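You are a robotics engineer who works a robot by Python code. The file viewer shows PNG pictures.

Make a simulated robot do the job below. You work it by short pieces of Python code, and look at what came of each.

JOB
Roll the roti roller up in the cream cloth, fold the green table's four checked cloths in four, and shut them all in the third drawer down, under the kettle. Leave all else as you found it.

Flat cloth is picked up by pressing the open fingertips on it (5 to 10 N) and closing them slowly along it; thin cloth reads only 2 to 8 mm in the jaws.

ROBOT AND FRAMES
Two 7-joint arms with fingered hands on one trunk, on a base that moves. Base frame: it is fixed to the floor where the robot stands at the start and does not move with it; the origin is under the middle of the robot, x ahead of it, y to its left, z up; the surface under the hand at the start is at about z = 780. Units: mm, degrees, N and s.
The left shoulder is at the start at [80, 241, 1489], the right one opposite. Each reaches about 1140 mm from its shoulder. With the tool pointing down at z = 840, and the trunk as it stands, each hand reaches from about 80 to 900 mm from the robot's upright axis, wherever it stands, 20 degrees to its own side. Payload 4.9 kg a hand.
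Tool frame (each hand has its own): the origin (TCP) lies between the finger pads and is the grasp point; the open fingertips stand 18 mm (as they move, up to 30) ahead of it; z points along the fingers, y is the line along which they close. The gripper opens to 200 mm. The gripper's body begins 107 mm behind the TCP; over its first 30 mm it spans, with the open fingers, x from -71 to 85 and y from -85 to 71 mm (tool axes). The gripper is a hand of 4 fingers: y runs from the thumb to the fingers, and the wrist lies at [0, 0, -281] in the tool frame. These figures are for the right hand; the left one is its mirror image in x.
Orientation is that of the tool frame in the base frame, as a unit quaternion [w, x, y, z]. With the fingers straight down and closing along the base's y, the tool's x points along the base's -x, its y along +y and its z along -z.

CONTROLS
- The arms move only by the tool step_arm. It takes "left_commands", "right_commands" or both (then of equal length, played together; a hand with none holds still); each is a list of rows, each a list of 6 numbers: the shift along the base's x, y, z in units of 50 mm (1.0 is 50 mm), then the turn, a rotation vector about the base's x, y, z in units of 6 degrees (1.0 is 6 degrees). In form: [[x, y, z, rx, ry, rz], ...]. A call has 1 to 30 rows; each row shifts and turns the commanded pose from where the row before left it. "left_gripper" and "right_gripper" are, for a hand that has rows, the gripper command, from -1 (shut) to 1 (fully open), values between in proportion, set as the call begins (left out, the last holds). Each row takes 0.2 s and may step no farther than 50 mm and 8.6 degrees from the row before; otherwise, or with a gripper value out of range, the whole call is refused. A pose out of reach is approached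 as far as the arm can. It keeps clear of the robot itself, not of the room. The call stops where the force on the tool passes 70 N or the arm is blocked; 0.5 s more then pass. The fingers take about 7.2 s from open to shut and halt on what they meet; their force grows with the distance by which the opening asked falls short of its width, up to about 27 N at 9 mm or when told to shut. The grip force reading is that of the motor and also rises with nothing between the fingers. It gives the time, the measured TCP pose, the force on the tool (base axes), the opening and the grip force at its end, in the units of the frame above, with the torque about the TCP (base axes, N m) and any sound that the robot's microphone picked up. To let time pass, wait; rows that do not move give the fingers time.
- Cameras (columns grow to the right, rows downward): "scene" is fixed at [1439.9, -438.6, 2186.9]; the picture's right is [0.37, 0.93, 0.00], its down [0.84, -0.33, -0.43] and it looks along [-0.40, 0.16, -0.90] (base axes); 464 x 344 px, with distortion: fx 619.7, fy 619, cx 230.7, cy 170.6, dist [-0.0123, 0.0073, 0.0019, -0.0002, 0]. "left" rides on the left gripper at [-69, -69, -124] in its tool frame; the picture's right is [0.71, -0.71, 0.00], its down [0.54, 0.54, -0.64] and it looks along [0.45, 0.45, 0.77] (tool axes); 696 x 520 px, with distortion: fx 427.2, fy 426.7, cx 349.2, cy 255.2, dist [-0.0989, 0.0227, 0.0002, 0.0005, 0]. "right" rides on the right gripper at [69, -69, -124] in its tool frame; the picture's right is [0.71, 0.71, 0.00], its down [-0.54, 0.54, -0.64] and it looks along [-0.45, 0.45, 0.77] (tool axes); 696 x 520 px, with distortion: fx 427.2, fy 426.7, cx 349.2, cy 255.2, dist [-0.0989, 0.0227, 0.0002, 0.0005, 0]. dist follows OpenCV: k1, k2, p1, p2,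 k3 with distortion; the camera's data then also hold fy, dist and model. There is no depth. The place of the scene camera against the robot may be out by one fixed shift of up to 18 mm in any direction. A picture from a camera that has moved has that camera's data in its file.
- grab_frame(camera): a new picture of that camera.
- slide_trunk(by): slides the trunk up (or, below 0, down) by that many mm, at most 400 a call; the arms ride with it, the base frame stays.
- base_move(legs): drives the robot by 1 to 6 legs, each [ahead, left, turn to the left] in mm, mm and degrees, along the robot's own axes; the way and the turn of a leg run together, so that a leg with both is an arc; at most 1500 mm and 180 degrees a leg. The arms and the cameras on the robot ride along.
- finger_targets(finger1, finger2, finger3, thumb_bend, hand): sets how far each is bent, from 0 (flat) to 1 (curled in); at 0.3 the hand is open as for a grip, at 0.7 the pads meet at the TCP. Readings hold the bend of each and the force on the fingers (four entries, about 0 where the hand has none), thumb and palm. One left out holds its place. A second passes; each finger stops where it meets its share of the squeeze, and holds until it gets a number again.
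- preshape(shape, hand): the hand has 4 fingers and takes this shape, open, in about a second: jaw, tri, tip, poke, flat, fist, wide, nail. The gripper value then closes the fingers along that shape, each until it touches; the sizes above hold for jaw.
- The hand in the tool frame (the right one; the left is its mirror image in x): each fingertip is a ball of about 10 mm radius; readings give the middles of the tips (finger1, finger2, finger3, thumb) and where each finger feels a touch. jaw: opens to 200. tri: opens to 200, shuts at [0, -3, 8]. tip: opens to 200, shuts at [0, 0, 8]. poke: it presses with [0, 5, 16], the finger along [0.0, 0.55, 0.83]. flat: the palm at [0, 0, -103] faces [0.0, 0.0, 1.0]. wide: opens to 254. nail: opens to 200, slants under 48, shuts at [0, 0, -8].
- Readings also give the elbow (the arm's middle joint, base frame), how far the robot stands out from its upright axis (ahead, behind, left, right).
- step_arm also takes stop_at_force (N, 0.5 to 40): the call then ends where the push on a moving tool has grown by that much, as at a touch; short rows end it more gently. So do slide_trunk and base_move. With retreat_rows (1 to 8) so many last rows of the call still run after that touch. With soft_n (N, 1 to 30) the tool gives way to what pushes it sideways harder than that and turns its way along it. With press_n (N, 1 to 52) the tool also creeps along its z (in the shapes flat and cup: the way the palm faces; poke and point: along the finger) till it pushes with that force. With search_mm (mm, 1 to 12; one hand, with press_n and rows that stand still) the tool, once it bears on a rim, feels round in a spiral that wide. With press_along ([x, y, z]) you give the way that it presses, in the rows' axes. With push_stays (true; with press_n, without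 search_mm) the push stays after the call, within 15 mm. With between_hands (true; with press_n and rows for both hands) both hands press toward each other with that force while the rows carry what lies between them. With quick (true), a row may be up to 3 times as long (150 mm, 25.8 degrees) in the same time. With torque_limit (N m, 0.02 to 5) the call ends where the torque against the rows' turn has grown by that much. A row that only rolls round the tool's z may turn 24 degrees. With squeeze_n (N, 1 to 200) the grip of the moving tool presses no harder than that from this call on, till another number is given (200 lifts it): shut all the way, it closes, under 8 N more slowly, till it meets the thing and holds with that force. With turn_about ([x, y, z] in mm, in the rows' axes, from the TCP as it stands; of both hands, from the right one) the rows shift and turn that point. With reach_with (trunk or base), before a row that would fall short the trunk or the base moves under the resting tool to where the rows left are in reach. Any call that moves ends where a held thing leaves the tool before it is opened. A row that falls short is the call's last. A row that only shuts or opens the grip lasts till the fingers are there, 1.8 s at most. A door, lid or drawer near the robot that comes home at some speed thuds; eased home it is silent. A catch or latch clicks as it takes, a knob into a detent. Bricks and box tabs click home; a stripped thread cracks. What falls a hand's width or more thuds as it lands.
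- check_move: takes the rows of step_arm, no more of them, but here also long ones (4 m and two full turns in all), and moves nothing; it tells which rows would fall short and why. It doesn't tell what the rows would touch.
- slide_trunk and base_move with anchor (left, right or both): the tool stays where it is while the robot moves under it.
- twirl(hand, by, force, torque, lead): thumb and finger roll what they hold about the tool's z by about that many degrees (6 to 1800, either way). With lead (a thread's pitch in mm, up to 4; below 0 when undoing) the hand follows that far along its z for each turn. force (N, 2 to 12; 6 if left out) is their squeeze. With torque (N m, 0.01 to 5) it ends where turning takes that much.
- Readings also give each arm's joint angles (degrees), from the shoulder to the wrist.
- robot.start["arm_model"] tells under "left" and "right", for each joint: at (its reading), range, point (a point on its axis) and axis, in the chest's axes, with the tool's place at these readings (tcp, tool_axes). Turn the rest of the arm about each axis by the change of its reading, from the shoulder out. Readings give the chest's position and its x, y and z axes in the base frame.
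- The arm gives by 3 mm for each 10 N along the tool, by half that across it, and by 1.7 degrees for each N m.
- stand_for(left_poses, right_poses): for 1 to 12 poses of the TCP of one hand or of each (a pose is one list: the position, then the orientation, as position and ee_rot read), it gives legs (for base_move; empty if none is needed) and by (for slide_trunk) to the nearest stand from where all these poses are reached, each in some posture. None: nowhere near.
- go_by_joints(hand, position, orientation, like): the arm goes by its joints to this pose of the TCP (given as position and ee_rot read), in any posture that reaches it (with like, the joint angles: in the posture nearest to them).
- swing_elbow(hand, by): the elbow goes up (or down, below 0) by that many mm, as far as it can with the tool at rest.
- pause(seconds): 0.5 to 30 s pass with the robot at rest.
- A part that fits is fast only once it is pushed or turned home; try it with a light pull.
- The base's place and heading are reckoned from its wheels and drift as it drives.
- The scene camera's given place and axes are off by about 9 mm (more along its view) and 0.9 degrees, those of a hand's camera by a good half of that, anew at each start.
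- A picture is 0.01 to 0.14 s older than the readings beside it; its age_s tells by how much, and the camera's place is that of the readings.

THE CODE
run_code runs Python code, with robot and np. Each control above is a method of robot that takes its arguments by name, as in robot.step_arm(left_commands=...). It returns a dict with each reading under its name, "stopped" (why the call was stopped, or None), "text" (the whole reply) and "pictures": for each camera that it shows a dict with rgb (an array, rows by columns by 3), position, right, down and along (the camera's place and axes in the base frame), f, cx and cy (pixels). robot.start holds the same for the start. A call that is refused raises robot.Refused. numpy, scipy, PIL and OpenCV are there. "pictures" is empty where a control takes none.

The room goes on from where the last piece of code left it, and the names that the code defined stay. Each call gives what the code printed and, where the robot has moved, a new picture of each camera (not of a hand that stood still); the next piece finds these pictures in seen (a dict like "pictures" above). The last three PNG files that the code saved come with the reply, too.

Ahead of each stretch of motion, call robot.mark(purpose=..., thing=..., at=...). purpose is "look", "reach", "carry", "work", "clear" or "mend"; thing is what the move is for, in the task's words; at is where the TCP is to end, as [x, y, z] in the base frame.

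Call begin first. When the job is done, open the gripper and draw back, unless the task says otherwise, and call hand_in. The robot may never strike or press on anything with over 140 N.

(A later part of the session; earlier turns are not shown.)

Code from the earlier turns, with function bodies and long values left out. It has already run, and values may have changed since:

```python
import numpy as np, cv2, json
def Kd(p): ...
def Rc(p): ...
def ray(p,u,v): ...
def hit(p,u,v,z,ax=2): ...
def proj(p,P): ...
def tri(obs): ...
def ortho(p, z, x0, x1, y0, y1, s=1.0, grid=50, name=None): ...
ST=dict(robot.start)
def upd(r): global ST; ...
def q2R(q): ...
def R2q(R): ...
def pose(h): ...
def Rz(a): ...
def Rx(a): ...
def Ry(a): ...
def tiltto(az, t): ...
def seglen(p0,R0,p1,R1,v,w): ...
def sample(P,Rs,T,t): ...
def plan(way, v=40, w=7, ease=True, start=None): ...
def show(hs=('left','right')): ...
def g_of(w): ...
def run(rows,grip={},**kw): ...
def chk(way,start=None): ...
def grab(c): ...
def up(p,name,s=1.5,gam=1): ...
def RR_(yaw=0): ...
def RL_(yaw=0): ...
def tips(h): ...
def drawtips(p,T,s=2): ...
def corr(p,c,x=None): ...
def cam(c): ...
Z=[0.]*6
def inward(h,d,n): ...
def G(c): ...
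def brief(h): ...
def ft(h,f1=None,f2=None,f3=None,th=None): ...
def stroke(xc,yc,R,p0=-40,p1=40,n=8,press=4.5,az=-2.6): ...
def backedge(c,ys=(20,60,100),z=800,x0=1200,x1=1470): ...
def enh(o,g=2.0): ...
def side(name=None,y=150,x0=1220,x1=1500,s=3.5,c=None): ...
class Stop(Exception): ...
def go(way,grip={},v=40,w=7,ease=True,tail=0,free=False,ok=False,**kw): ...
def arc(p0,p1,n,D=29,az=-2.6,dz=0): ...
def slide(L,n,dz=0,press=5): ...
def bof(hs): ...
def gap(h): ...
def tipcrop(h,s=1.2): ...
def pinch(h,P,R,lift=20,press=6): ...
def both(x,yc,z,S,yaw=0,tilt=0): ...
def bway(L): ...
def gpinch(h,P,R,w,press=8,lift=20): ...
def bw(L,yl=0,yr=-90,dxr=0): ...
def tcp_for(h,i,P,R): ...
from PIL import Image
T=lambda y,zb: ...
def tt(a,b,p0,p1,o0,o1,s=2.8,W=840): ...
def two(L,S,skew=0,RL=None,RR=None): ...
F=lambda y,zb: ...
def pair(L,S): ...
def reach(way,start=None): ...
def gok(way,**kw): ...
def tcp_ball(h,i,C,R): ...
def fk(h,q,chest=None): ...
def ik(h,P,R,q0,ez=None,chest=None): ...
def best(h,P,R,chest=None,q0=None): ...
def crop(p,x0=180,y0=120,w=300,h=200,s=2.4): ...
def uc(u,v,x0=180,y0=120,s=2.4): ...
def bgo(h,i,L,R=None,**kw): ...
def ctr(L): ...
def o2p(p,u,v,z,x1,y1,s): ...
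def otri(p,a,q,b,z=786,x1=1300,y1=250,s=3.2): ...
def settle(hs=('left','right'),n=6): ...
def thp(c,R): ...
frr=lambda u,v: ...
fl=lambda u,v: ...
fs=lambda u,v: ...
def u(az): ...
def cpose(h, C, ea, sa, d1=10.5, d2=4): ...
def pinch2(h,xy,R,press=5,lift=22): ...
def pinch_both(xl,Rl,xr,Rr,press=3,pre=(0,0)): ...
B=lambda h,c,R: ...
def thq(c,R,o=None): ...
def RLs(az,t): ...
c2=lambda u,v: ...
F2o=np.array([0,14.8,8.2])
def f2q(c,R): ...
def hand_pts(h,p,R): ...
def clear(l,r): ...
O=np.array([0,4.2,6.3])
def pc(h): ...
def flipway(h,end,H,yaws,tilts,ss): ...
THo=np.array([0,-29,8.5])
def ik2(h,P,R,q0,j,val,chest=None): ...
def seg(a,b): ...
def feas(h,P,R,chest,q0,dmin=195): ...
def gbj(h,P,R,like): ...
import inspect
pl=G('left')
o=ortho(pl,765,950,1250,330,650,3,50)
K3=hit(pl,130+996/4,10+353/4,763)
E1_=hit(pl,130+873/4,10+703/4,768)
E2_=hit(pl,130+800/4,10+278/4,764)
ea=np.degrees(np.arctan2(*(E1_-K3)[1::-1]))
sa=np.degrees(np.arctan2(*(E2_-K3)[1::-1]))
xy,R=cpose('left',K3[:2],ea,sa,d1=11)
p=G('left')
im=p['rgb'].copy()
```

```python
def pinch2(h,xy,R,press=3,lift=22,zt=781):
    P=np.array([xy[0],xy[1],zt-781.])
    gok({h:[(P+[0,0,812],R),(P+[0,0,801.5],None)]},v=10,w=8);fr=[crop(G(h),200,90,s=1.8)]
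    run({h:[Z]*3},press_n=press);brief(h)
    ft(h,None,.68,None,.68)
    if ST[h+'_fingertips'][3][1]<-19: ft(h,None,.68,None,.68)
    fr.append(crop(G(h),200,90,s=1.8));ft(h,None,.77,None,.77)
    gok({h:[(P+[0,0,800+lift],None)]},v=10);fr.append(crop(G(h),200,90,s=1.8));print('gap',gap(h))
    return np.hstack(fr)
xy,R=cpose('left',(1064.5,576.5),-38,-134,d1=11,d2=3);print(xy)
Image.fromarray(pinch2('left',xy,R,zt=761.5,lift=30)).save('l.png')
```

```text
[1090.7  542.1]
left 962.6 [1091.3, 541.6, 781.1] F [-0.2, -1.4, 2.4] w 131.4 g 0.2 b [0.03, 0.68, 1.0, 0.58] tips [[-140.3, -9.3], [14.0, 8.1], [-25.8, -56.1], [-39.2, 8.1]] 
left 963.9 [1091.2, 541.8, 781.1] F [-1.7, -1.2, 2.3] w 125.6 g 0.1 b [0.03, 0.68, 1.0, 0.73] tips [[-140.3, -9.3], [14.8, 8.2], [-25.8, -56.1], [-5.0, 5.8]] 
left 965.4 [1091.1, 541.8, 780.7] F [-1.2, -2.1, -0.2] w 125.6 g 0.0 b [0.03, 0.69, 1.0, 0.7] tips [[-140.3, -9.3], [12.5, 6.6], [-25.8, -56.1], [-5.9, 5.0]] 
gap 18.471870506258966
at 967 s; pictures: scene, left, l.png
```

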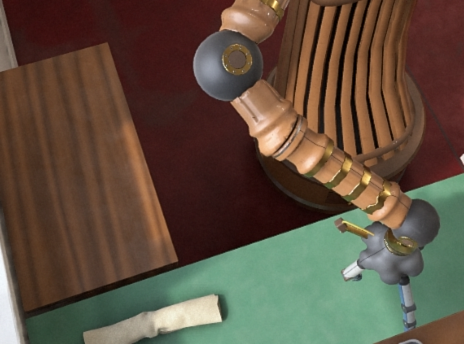

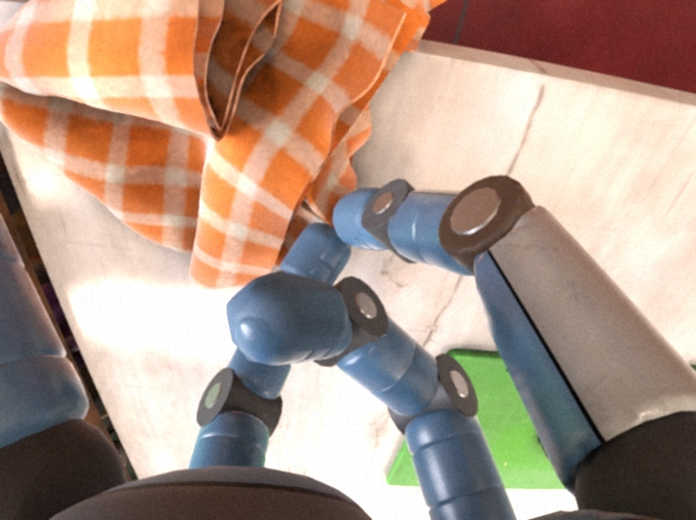

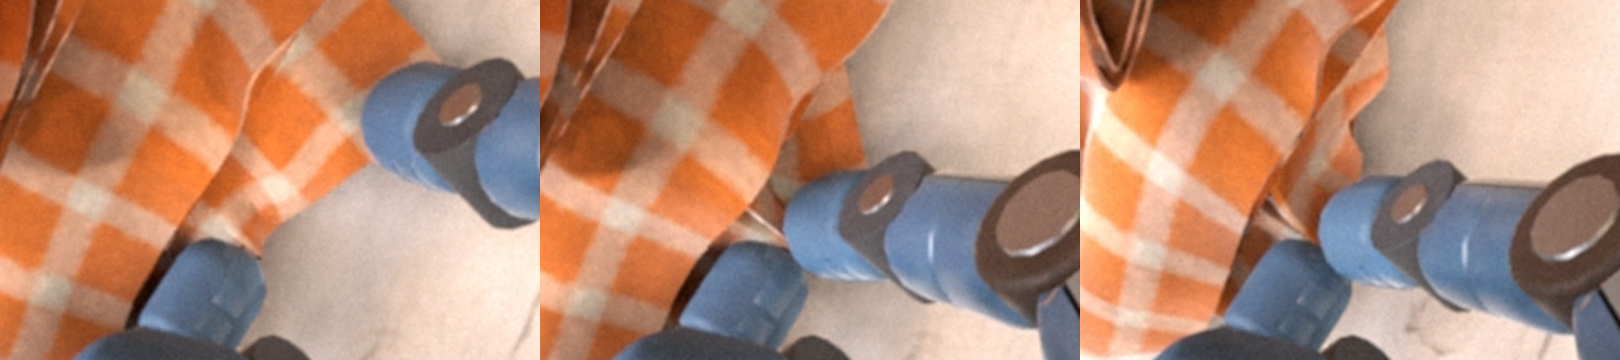

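```python
robot.mark(purpose='mend',thing='orange checked cloth',at=[1170,480,1060])
gok({'left':[((1130,530,860),RL_(-40)),((1170,480,1060),RL_(-15))]},v=25)
print(gap('left'));brief('left')
```

```text
18.471870506258966
left 970.1 [1170.1, 480.2, 1060.7] F [-0.8, -1.8, -1.7] w 125.6 g 0.1 b [0.03, 0.69, 1.0, 0.7] tips [[-140.3, -9.3], [12.5, 6.6], [-25.8, -56.1], [-5.9, 5.0]]
at 970 s; pictures: scene, left
```

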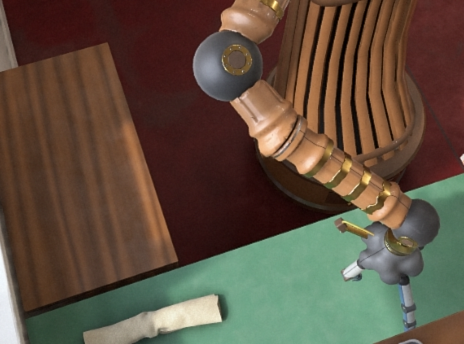

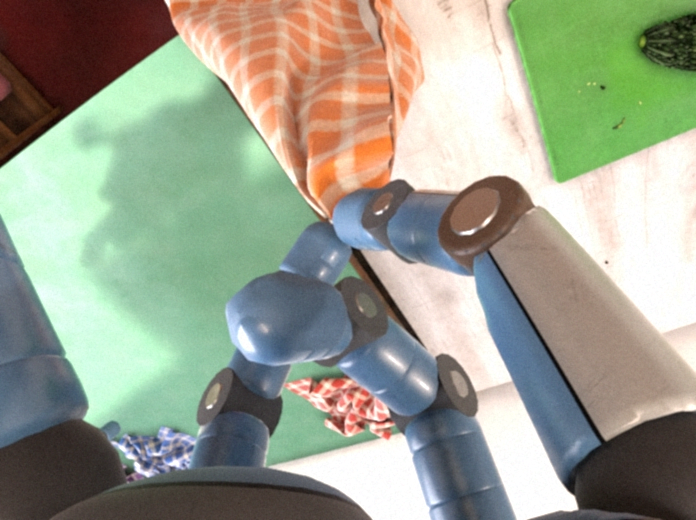

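```python
print({k:v for k,v in ST.items() if k in ('base','base_position','base_heading','chest') or 'base' in k or 'chest' in k})
robot.mark(purpose='carry',thing='orange checked cloth',at=[1230,-20,1240])
gok({'left':[((1240,380,1240),RL_(0))],'right':[((1150,-20,960),RR_(0))]},v=30)
r=upd(robot.base_move(legs=[[-20,-395,0]]));print(r['text'][:1500])
```

```text
{'chest position': [585.8, 342.0, 1457.3], 'chest axes': [[1.0, 0.0003, -0.0048], [-0.0003, 1.0, 0.0007], [0.0048, -0.0007, 1.0]]}
clock: 977.2
left_position: [1218.2, -20.4, 1239.6]
left_ee_rot: [0.001, 1.0, 0.001, -0.002]
left_wrist_force: [0.1, -0.9, -0.5]
left_ft_torque: [0.28, -0.05, 0.09]
left_width: 125.6
left_grasp_force: 0.1
left_shape: fingers
left_bend: [0.03, 0.69, 1.0, 0.7]
left_finger forces: [0.0, 0.1, 0.0, 0.0, 0.0, 0.0]
left_fingertips: [[-140.3, -0.1, -9.3], [-0.3, 12.5, 6.6], [-25.8, 0.1, -56.1], [0.0, -5.9, 5.0]]
left_joint angles: [27.9, 87.5, -79.1, 100.8, 89.5, -101.1, -17.3]
left_elbow: [1052.0, 354.0, 1444.0]
right_position: [1128.9, -421.6, 960.8]
right_ee_rot: [0.002, 0.002, 1.0, -0.002]
right_wrist_force: [-1.2, 0.2, -0.5]
right_ft_torque: [-0.03, -0.29, 0.0]
right_width: 68.0
right_grasp_force: 0.2
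right_shape: fingers
right_bend: [1.0, 0.68, 0.0, 0.55]
right_finger forces: [0.0, 0.0, 0.0, 0.1, 0.1, 0.1]
right_fingertips: [[-26.4, 0.2, -56.9], [0.3, 14.6, 7.4], [-141.1, 0.5, -10.2], [0.2, -45.9, 7.6]]
right_joint angles: [66.1, 85.5, -115.3, 113.4, 74.4, -68.8, -38.6]
right_elbow: [851.0, -692.0, 1403.0]
trunk travel left (down, up): [-474.0, 366.0]
robot x, y, heading: [556.1, -61.2, -0.0]
stands out: [730.0, 300.0, 490.0, 720.0]
chest position: [564.2, -59.9, 1456.0]
chest axes: [[1.0, 0.0, -0.0048], [0.0, 1.0, 0.0001], [0.0048, -0.0001, 1.0]]
at 977 s; pictures: scene, right, left
```

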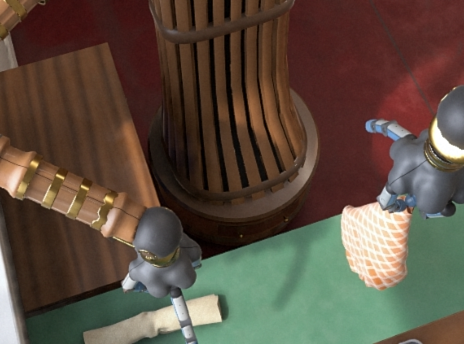

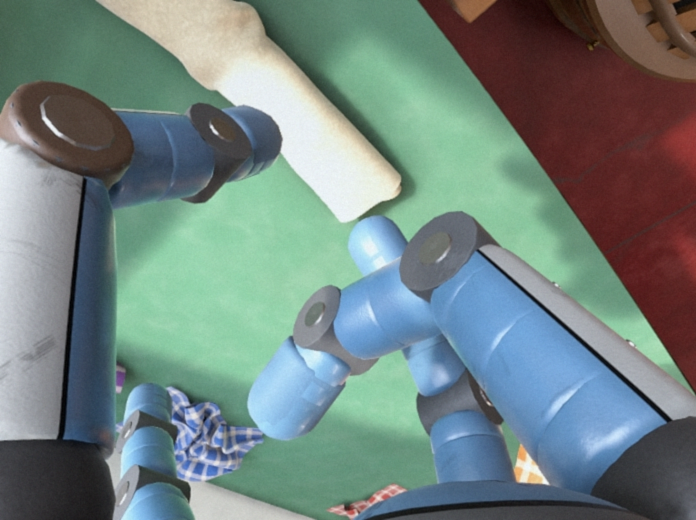

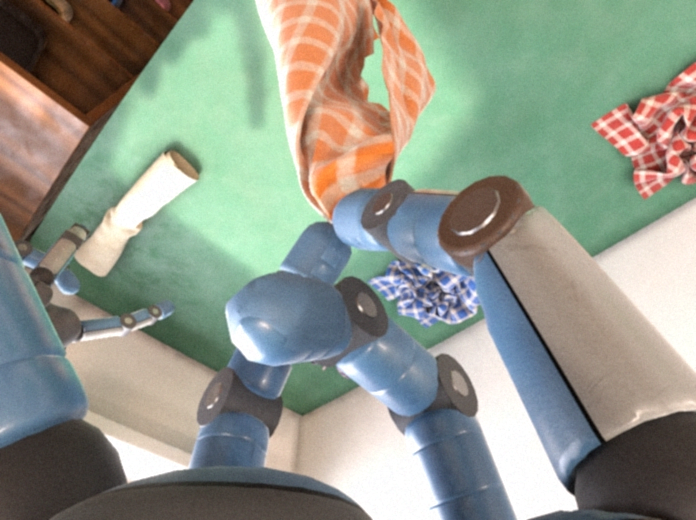

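```python
ps=G('scene');pl=G('left')
Image.fromarray(crop(ps,320,170,130,130,7)).save('s.png')
Image.fromarray(crop(pl,230,0,240,240,4)).save('l.png')
print(proj(ps,[pc('left'),pc('left')-[0,0,300],pc('left')-[0,0,420]]))
```

```text
[[407.8 198.7]
 [369.6 253.1]
 [358.5 268.9]]
at 982 s; pictures: s.png, l.png
```

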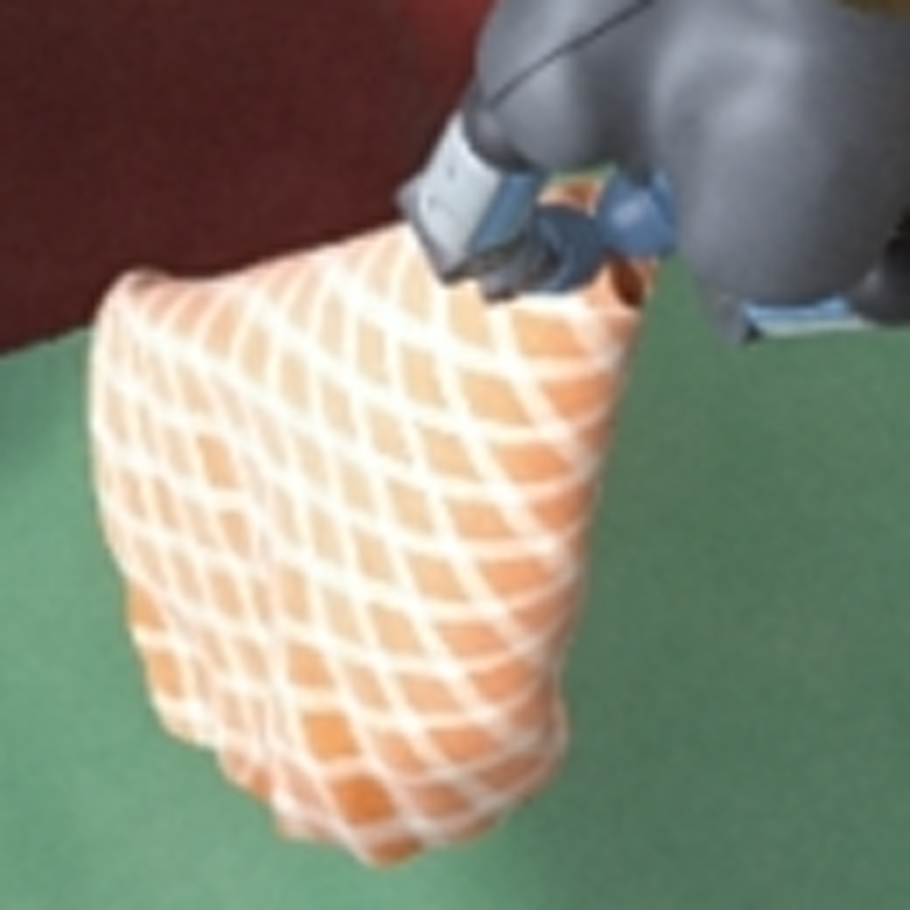

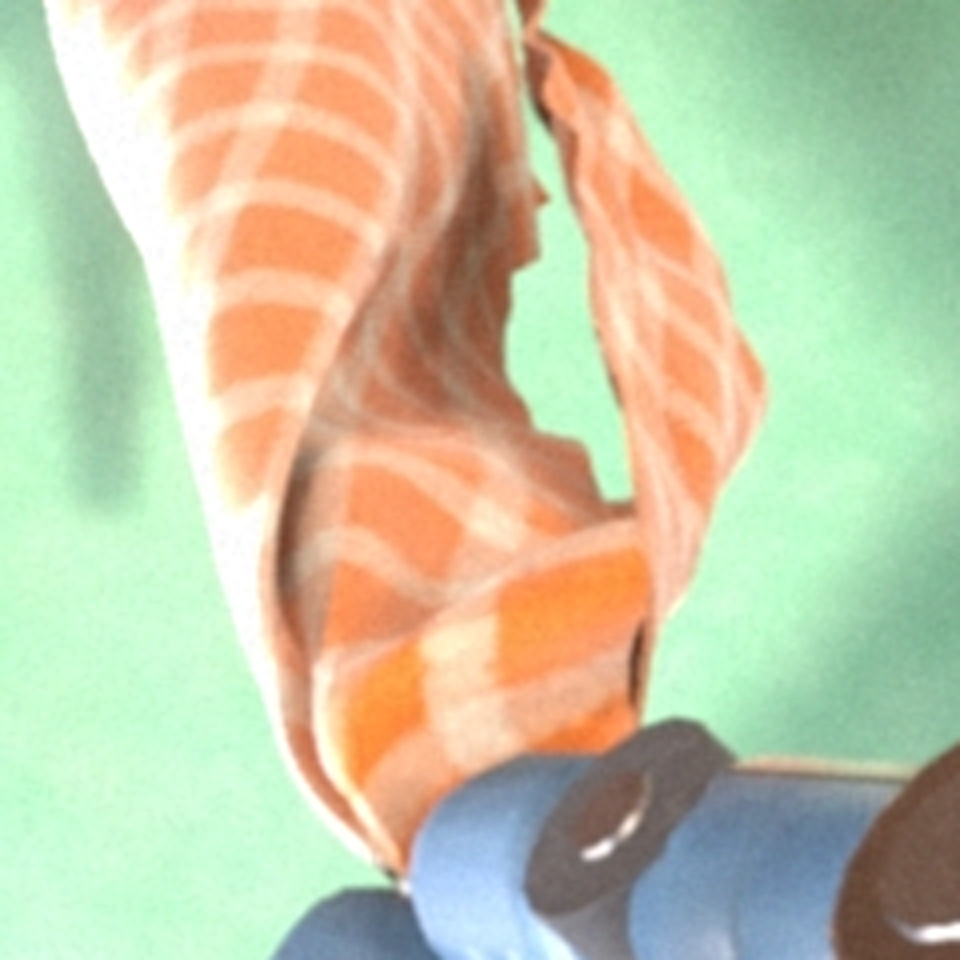

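```python
robot.mark(purpose='work',thing='orange checked cloth',at=[1385,125,845])
W={'left':[((1135,-140,1215),RL_(-85)),((1260,-10,1030),RL_(-85)),((1385,125,845),RL_(-75))]}
chk(W)
gok(W,v=30,w=8)
brief('left');print(ST['left_joint angles'])
ps=G('scene');Image.fromarray(ortho(ps,783,1030,1450,-350,200,2,50)).save('s.png')
```

```text
every row is in reach
left fingertips at the last pose, as now bent (base frame): [[1349.0, -12.0, 855.0], [1397.0, 120.0, 838.0], [1378.0, 98.0, 902.0], [1379.0, 125.0, 840.0]]
left 988.1 [1384.2, 123.7, 845.9] F [-0.8, -1.0, -1.0] w 125.6 g 0.0 b [0.03, 0.69, 1.0, 0.7] tips [[-140.3, -9.3], [12.6, 6.6], [-25.8, -56.1], [-5.9, 5.0]] 
[22.1, 67.7, -98.3, 50.9, 77.0, -69.9, 18.0]
at 988 s; pictures: scene, left, s.png
```

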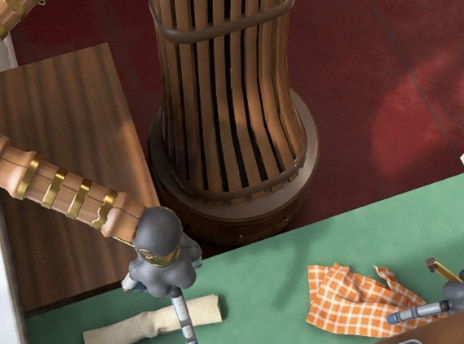

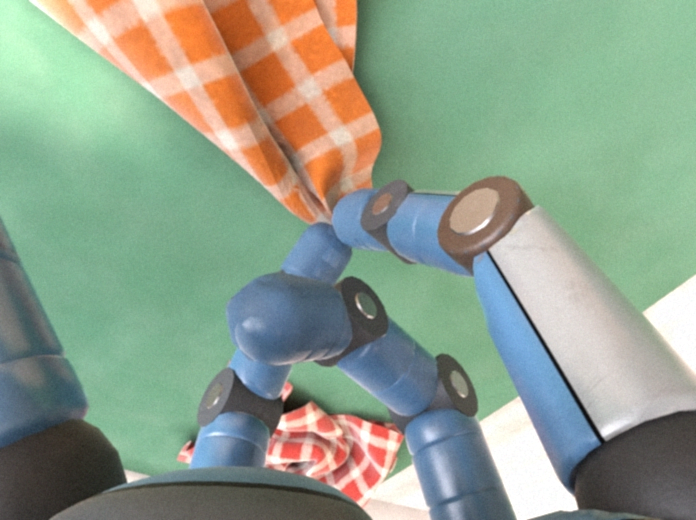

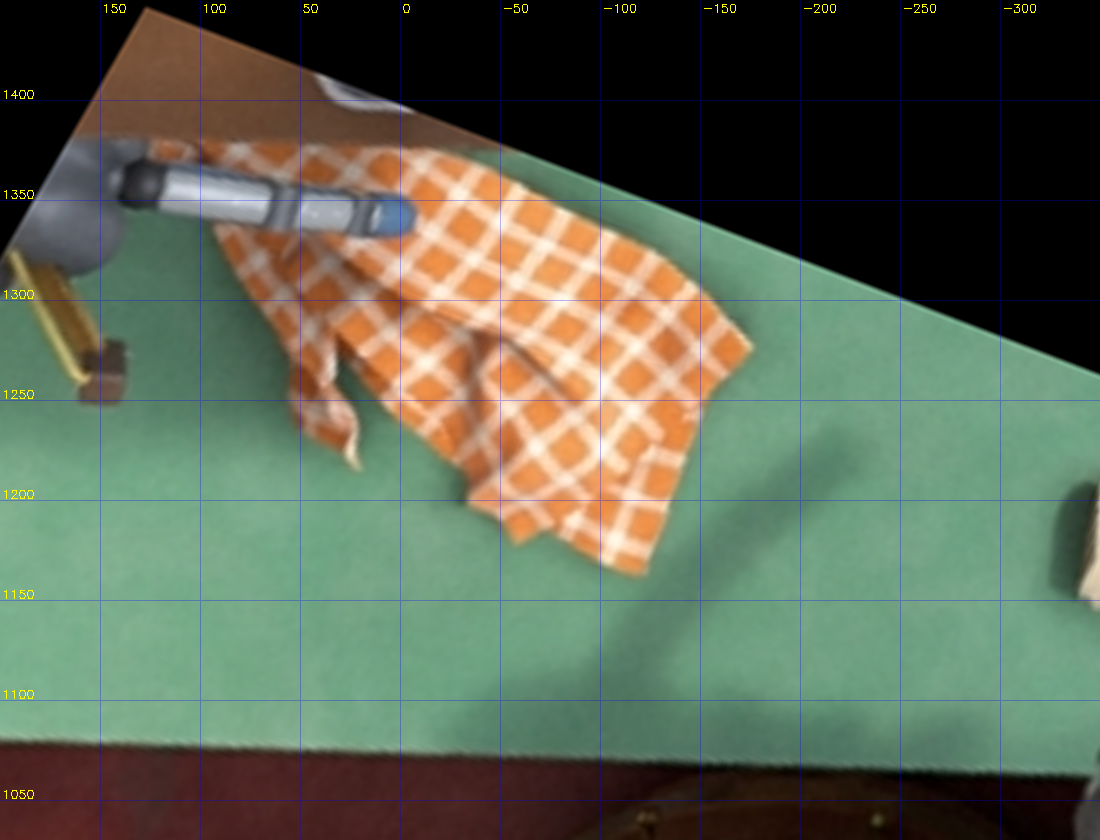

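```python
robot.mark(purpose='reach',thing='orange checked cloth',at=[1245,-95,860])
Rr=RR_(-40)
print(clear(pose('left'),(np.array([1245,-95,860.]),Rr)))
gok({'right':[((1190,-280,930),RR_(-20)),((1245,-95,870),Rr)]},v=35)
ft('right',None,.68,None,.585)
pr=G('right');Image.fromarray(ortho(pr,786,1130,1380,-220,80,3.2,50)).save('o.png')
Image.fromarray(crop(pr,150,0,400,300,2.5)).save('r.png')
```

```text
(129, (np.int64(0), np.int64(5)))
right 992.1 [1245.0, -93.7, 870.5] F [-0.3, -0.4, 0.1] w 65.5 g 0.1 b [1.0, 0.68, 0.0, 0.57] tips [[-26.4, -56.9], [14.6, 7.4], [-141.1, -10.2], [-40.0, 8.3]]
at 992 s; pictures: scene, right, o.png, r.png
```

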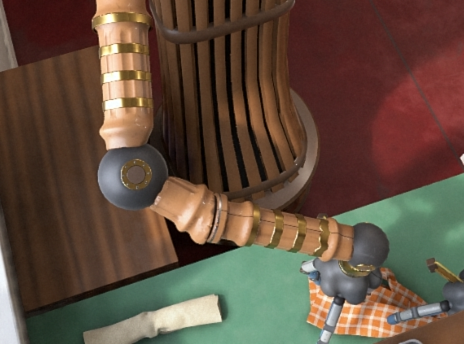

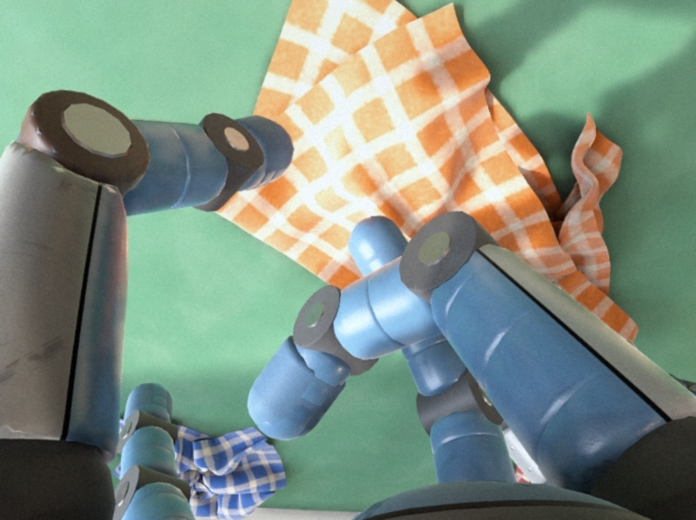

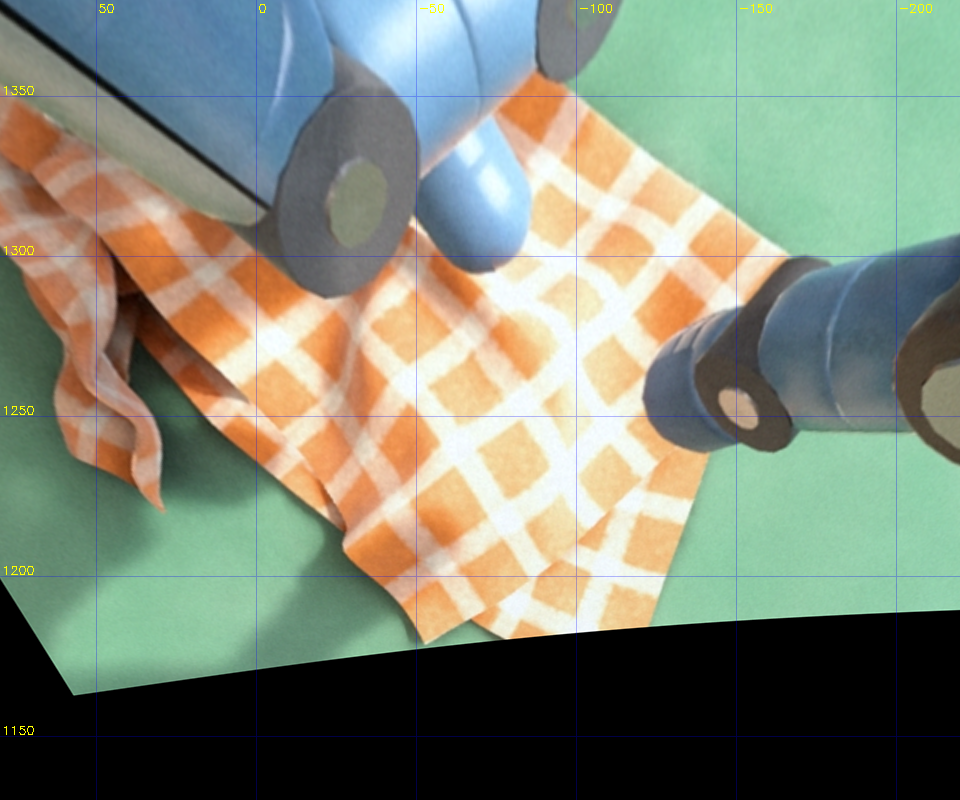

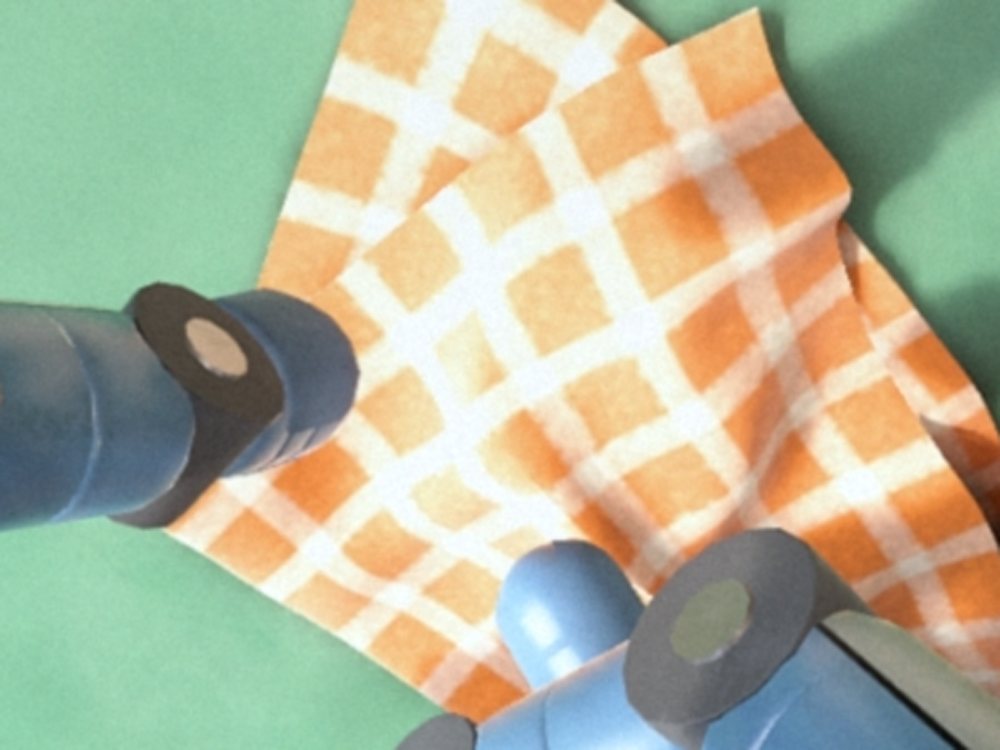

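```python
C=hit(pr,150+757/2.5,8/2.5,785);A=hit(pr,150+850/2.5,190/2.5,788);B=hit(pr,150+560/2.5,108/2.5,785)
print(C,A,B)
ea=42;sa=-62
xy,R=cpose('right',C[:2],ea,sa,d1=12,d2=5);print(xy)
xy2=xy+28*u(128)
print(clear(pose('left'),(np.array([*xy2,801.]),R)))
robot.mark(purpose='reach',thing='orange checked cloth',at=[float(xy2[0]),float(xy2[1]),801])
gok({'right':[((*xy,816),R),((*xy,803.5),None)]},v=15,w=8)
run({'right':[Z]*2},press_n=2.5);brief('right');f0=crop(G('right'),200,60,s=1.8)
d=28*u(128)/50/4
run({'right':[[d[0],d[1],0,0,0,0]]*4},press_n=2.5);brief('right');f1=crop(G('right'),200,60,s=1.8)
Image.fromarray(np.hstack([f0,f1])).save('r.png')
```

```text
[1179.1  -52.2  785. ] [1207.8  -27.9  788. ] [1199.5  -84.6  785. ]
[1218.5  -32.9]
(90, (np.int64(0), np.int64(5)))
right 995.1 [1218.4, -33.0, 803.1] F [0.5, 0.3, 1.6] w 65.5 g 0.1 b [1.0, 0.68, 0.0, 0.57] tips [[-26.4, -56.9], [14.6, 7.4], [-141.1, -10.2], [-40.0, 8.3]] 
right 996.3 [1200.4, -11.4, 800.5] F [2.5, 0.3, -0.2] w 65.5 g 0.1 b [1.0, 0.68, 0.0, 0.57] tips [[-26.4, -56.9], [14.6, 7.4], [-141.1, -10.2], [-40.0, 8.3]]
at 996 s; pictures: scene, right, r.png
```

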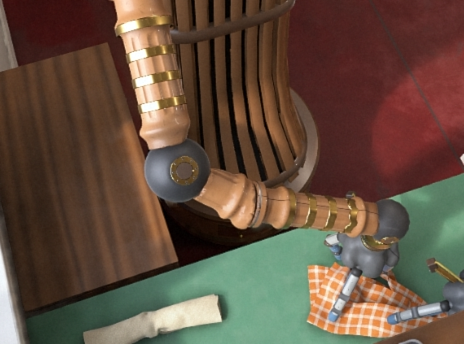

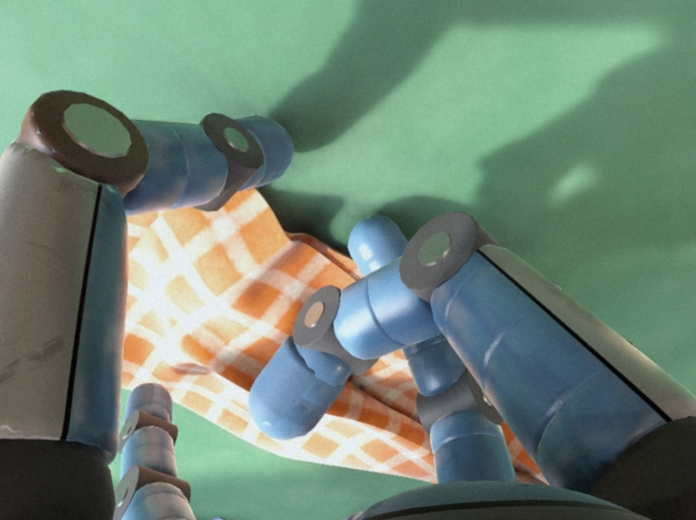

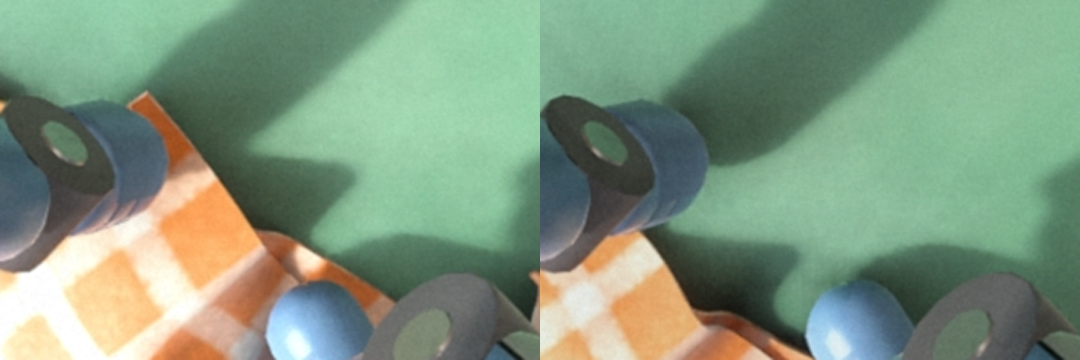

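```python
xy,R0=cpose('right',C[:2],ea,sa,d1=11,d2=4)
R=tiltto(ea,4)*R0
robot.mark(purpose='mend',thing='orange checked cloth',at=[float(xy[0]),float(xy[1]),804])
p,_=pose('right')
gok({'right':[((p[0],p[1],814),R0),((*xy,816),R),((*xy,804.5),None)]},v=15,w=8)
run({'right':[Z]*3},press_n=3);brief('right');f0=crop(G('right'),200,60,s=1.8)
ft('right',None,.68,None,.68);f1=crop(G('right'),200,60,s=1.8)
Image.fromarray(np.hstack([f0,f1])).save('r.png')
```

```text
right 998.6 [1217.8, -32.2, 803.5] F [0.5, 0.8, 1.4] w 65.5 g 0.0 b [1.0, 0.68, 0.0, 0.57] tips [[-26.4, -56.9], [14.6, 7.4], [-141.1, -10.2], [-40.0, 8.3]] 
right 999.9 [1217.8, -32.0, 803.4] F [-0.9, 0.1, 0.1] w 56.2 g 0.0 b [1.0, 0.68, 0.0, 0.7] tips [[-26.4, -56.9], [14.6, 7.4], [-141.1, -10.2], [-14.2, 7.5]]
at 1000 s; pictures: scene, right, r.png
```

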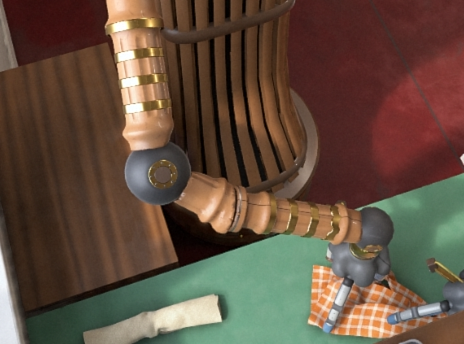

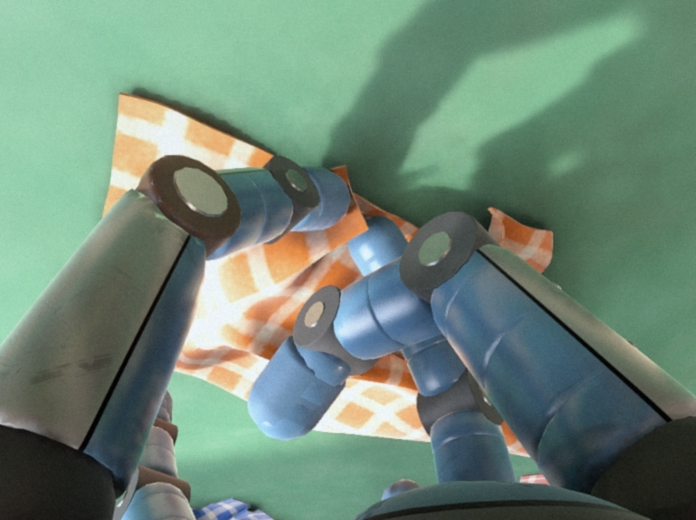

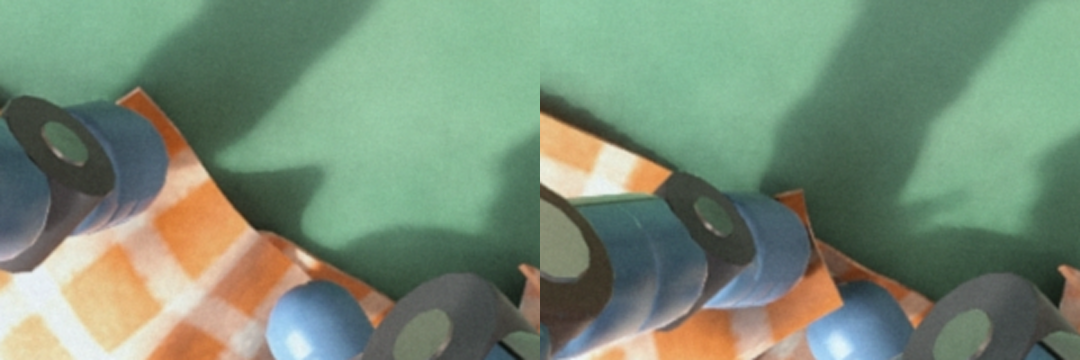

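```python
ft('right',None,.77,None,.77)
gok({'right':[((*xy,835),R0)]},v=10)
print(gap('right'),gap('left'))
Image.fromarray(crop(G('right'),150,60,400,300,2.5)).save('r.png')
```

```text
right 1000.9 [1217.7, -32.2, 803.5] F [-0.9, 0.1, 0.2] w 52.6 g 0.1 b [1.0, 0.69, 0.0, 0.71] tips [[-26.4, -56.9], [14.6, 7.4], [-141.1, -10.2], [-6.0, 6.0]] 
20.648486627353588 18.621761463406195
at 1002 s; pictures: scene, right, r.png
```

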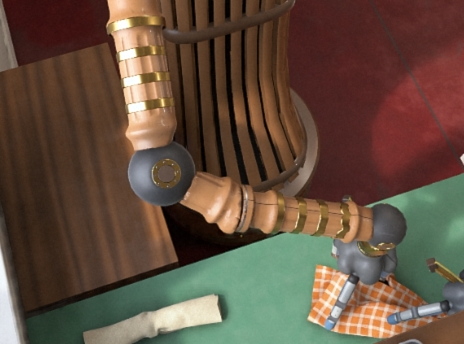

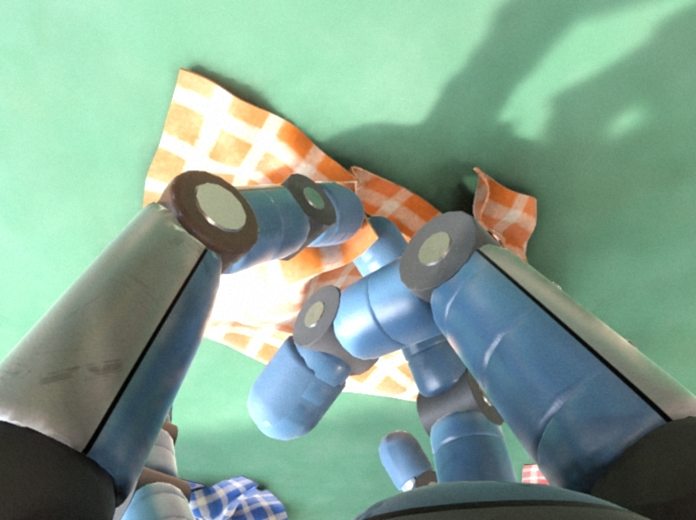

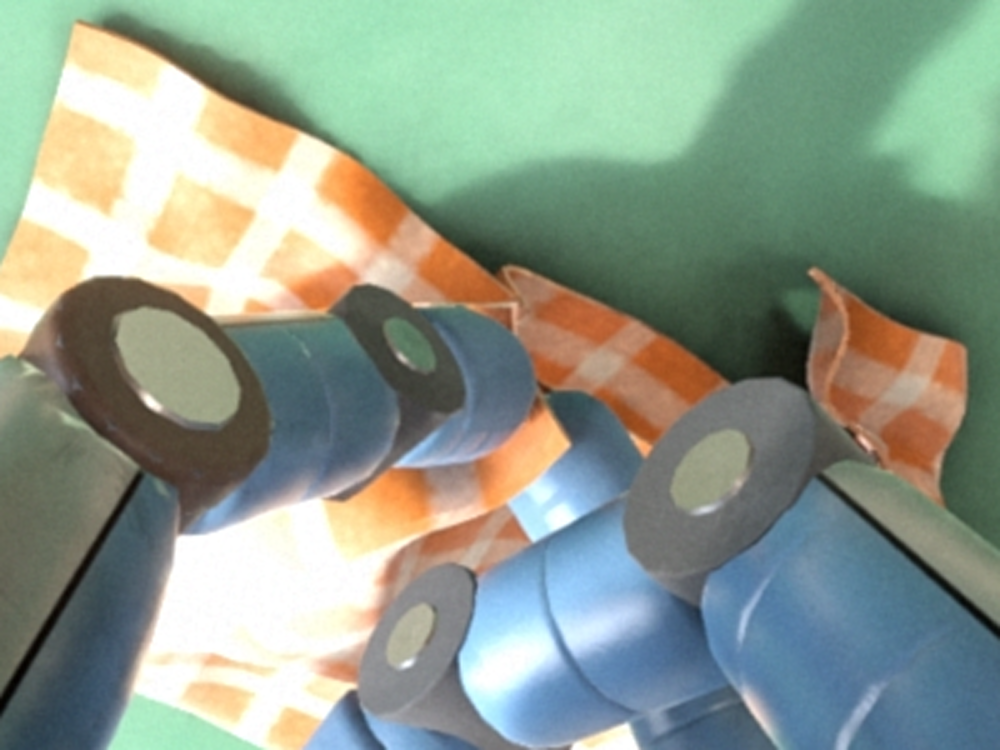

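```python
def pair(L):
    # (cx,cy,z,azimuth right->left,spacing,left yaw,right yaw)
    W={'left':[],'right':[]}
    for cx,cy,z,az,S,yl,yr in L:
        d=u(az)*S/2
        W['left'].append(((cx+d[0],cy+d[1],z),RL_(yl)));W['right'].append(((cx-d[0],cy-d[1],z),RR_(yr)))
    return W
W=pair([(1290,40,900,48,222,-55,-42),(1240,10,1020,65,218,-28,-25),(1190,-20,1110,82,218,-8,-8),(1150,-40,1130,90,218,0,0)])
for l,r_ in zip(W['left'],W['right']): print(clear((np.array(l[0]),l[1]),(np.array(r_[0]),r_[1])))
robot.mark(purpose='carry',thing='orange checked cloth',at=[1150,310,1130])
gok(W,v=25,w=6)
print(gap('left'),gap('right'))
r=upd(robot.base_move(legs=[[0,240,0]]));print(ST['robot x, y, heading']);brief('left');brief('right')
```

```text
(99, (np.int64(3), np.int64(1)))
(113, (np.int64(3), np.int64(1)))
(98, (np.int64(1), np.int64(1)))
(94, (np.int64(1), np.int64(1)))
18.79308383421944 20.07635425070996
[552.4, 170.8, -0.0]
left 1009.7 [1148.1, 302.4, 1130.9] F [0.4, -1.3, -0.3] w 125.6 g 0.0 b [0.03, 0.69, 1.0, 0.7] tips [[-140.3, -9.3], [12.8, 6.8], [-25.8, -56.1], [-5.9, 5.0]] 
right 1009.7 [1149.7, 86.6, 1130.1] F [-0.6, 0.5, -0.1] w 52.6 g 0.0 b [1.0, 0.69, 0.0, 0.71] tips [[-26.4, -56.9], [14.0, 7.5], [-141.1, -10.2], [-6.0, 6.0]]
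at 1010 s; pictures: scene, right, left
```

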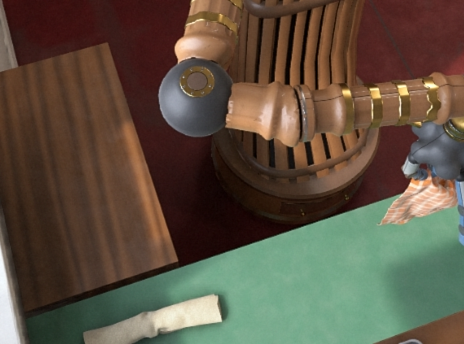

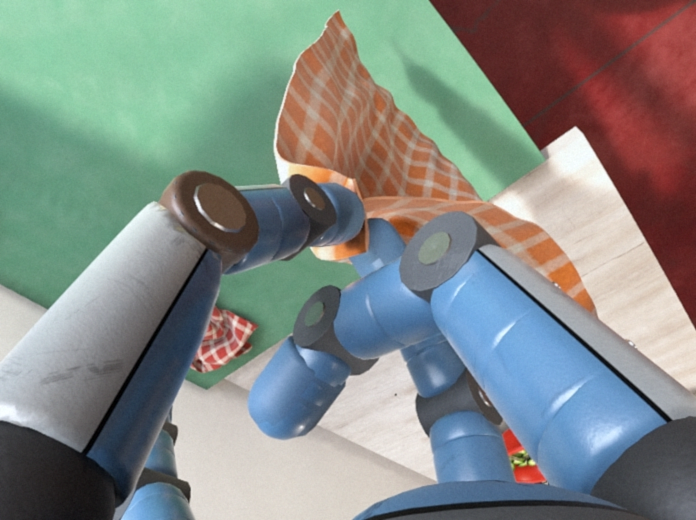

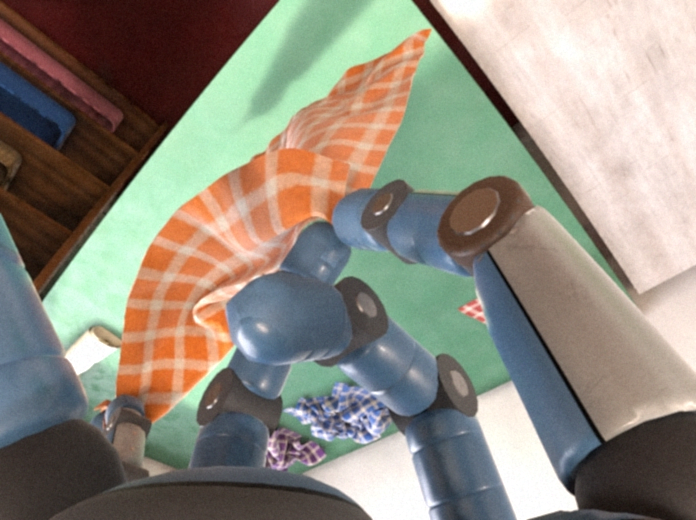

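```python
pl=G('left');pr=G('right')
Image.fromarray(crop(pl,80,10,380,430,2.5)).save('l.png')
Image.fromarray(crop(pr,250,0,380,330,2.5)).save('r.png')
Image.fromarray(np.hstack([ortho(pl,781,1030,1330,100,420,2,50),ortho(pr,781,1030,1330,100,420,2,50)])).save('o.png')
```

```text
at 1011 s; pictures: l.png, r.png, o.png
```

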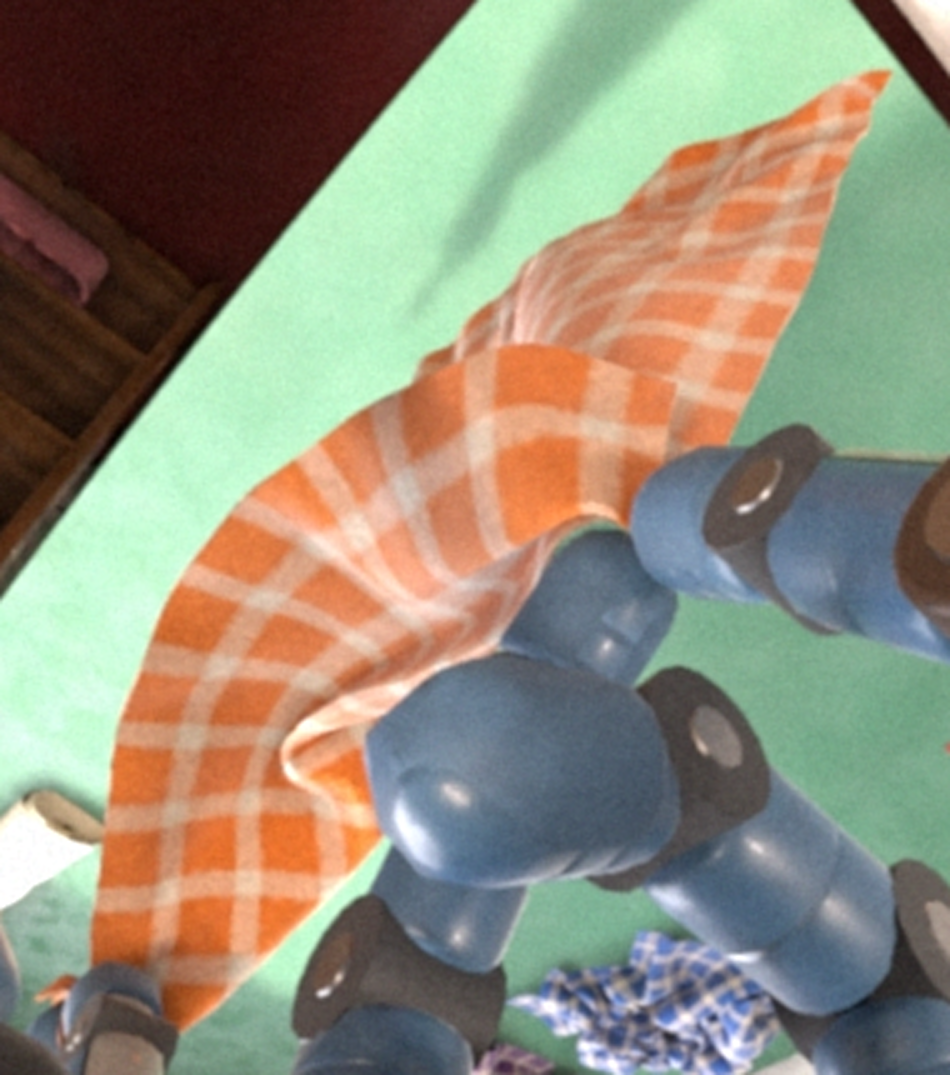

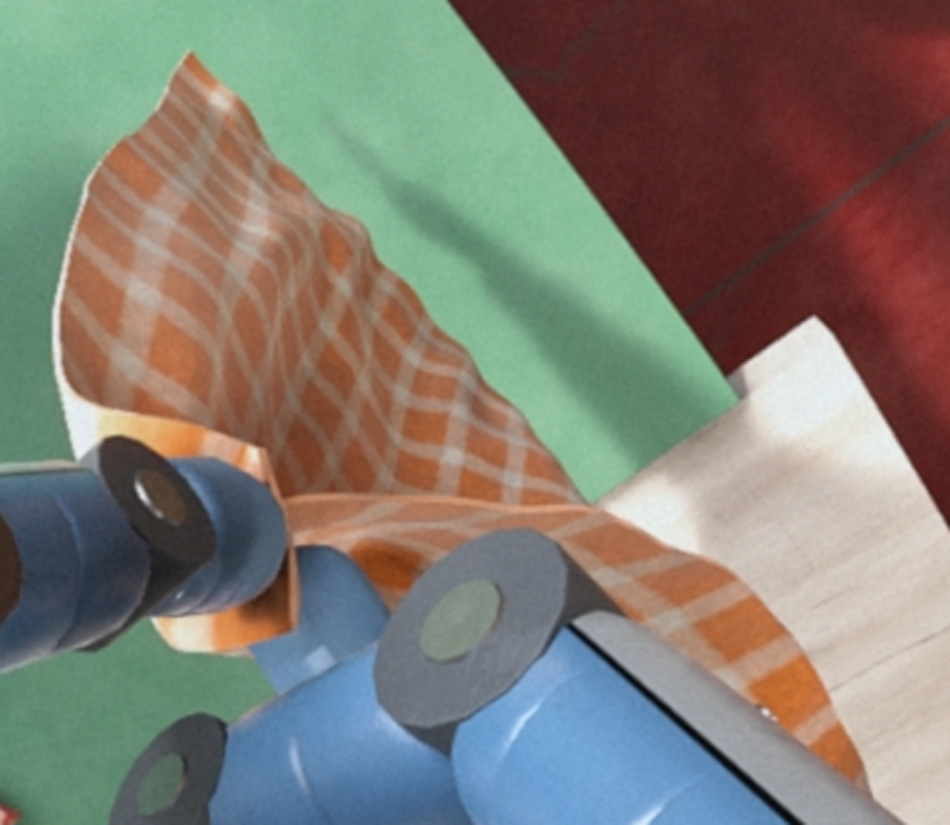

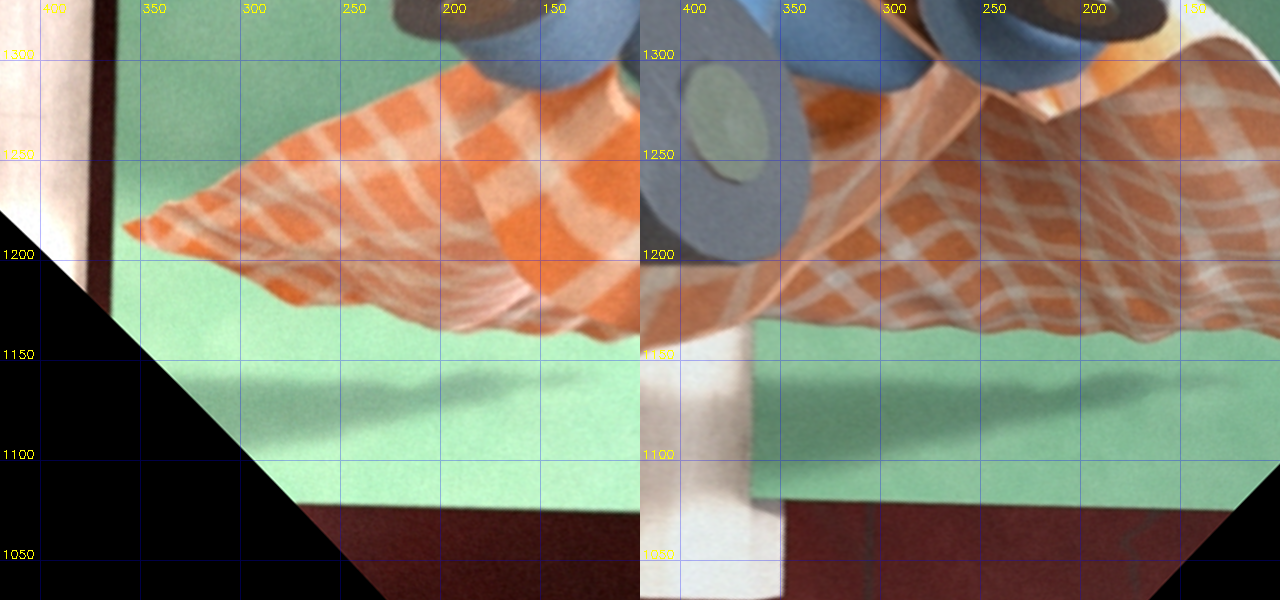

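```python
robot.mark(purpose='work',thing='orange checked cloth',at=[1010,318,1040])
gok(two([(1070,198,1125),(1012,198,1085),(1010,198,1045)],240,skew=3),v=25)
print(gap('left'),gap('right'));brief('left');brief('right')
```

```text
18.79308383421944 20.07635425070996
left 1014.3 [1013.2, 318.2, 1044.4] F [-0.8, -1.4, 0.1] w 125.6 g 0.1 b [0.03, 0.69, 1.0, 0.7] tips [[-140.3, -9.3], [12.8, 6.8], [-25.8, -56.1], [-5.9, 5.0]] 
right 1014.3 [1006.2, 76.4, 1045.1] F [0.9, -0.8, 1.0] w 52.6 g 0.0 b [1.0, 0.69, 0.0, 0.71] tips [[-26.4, -56.9], [14.0, 7.5], [-141.1, -10.2], [-6.0, 6.0]]
at 1015 s; pictures: scene, right, left
```

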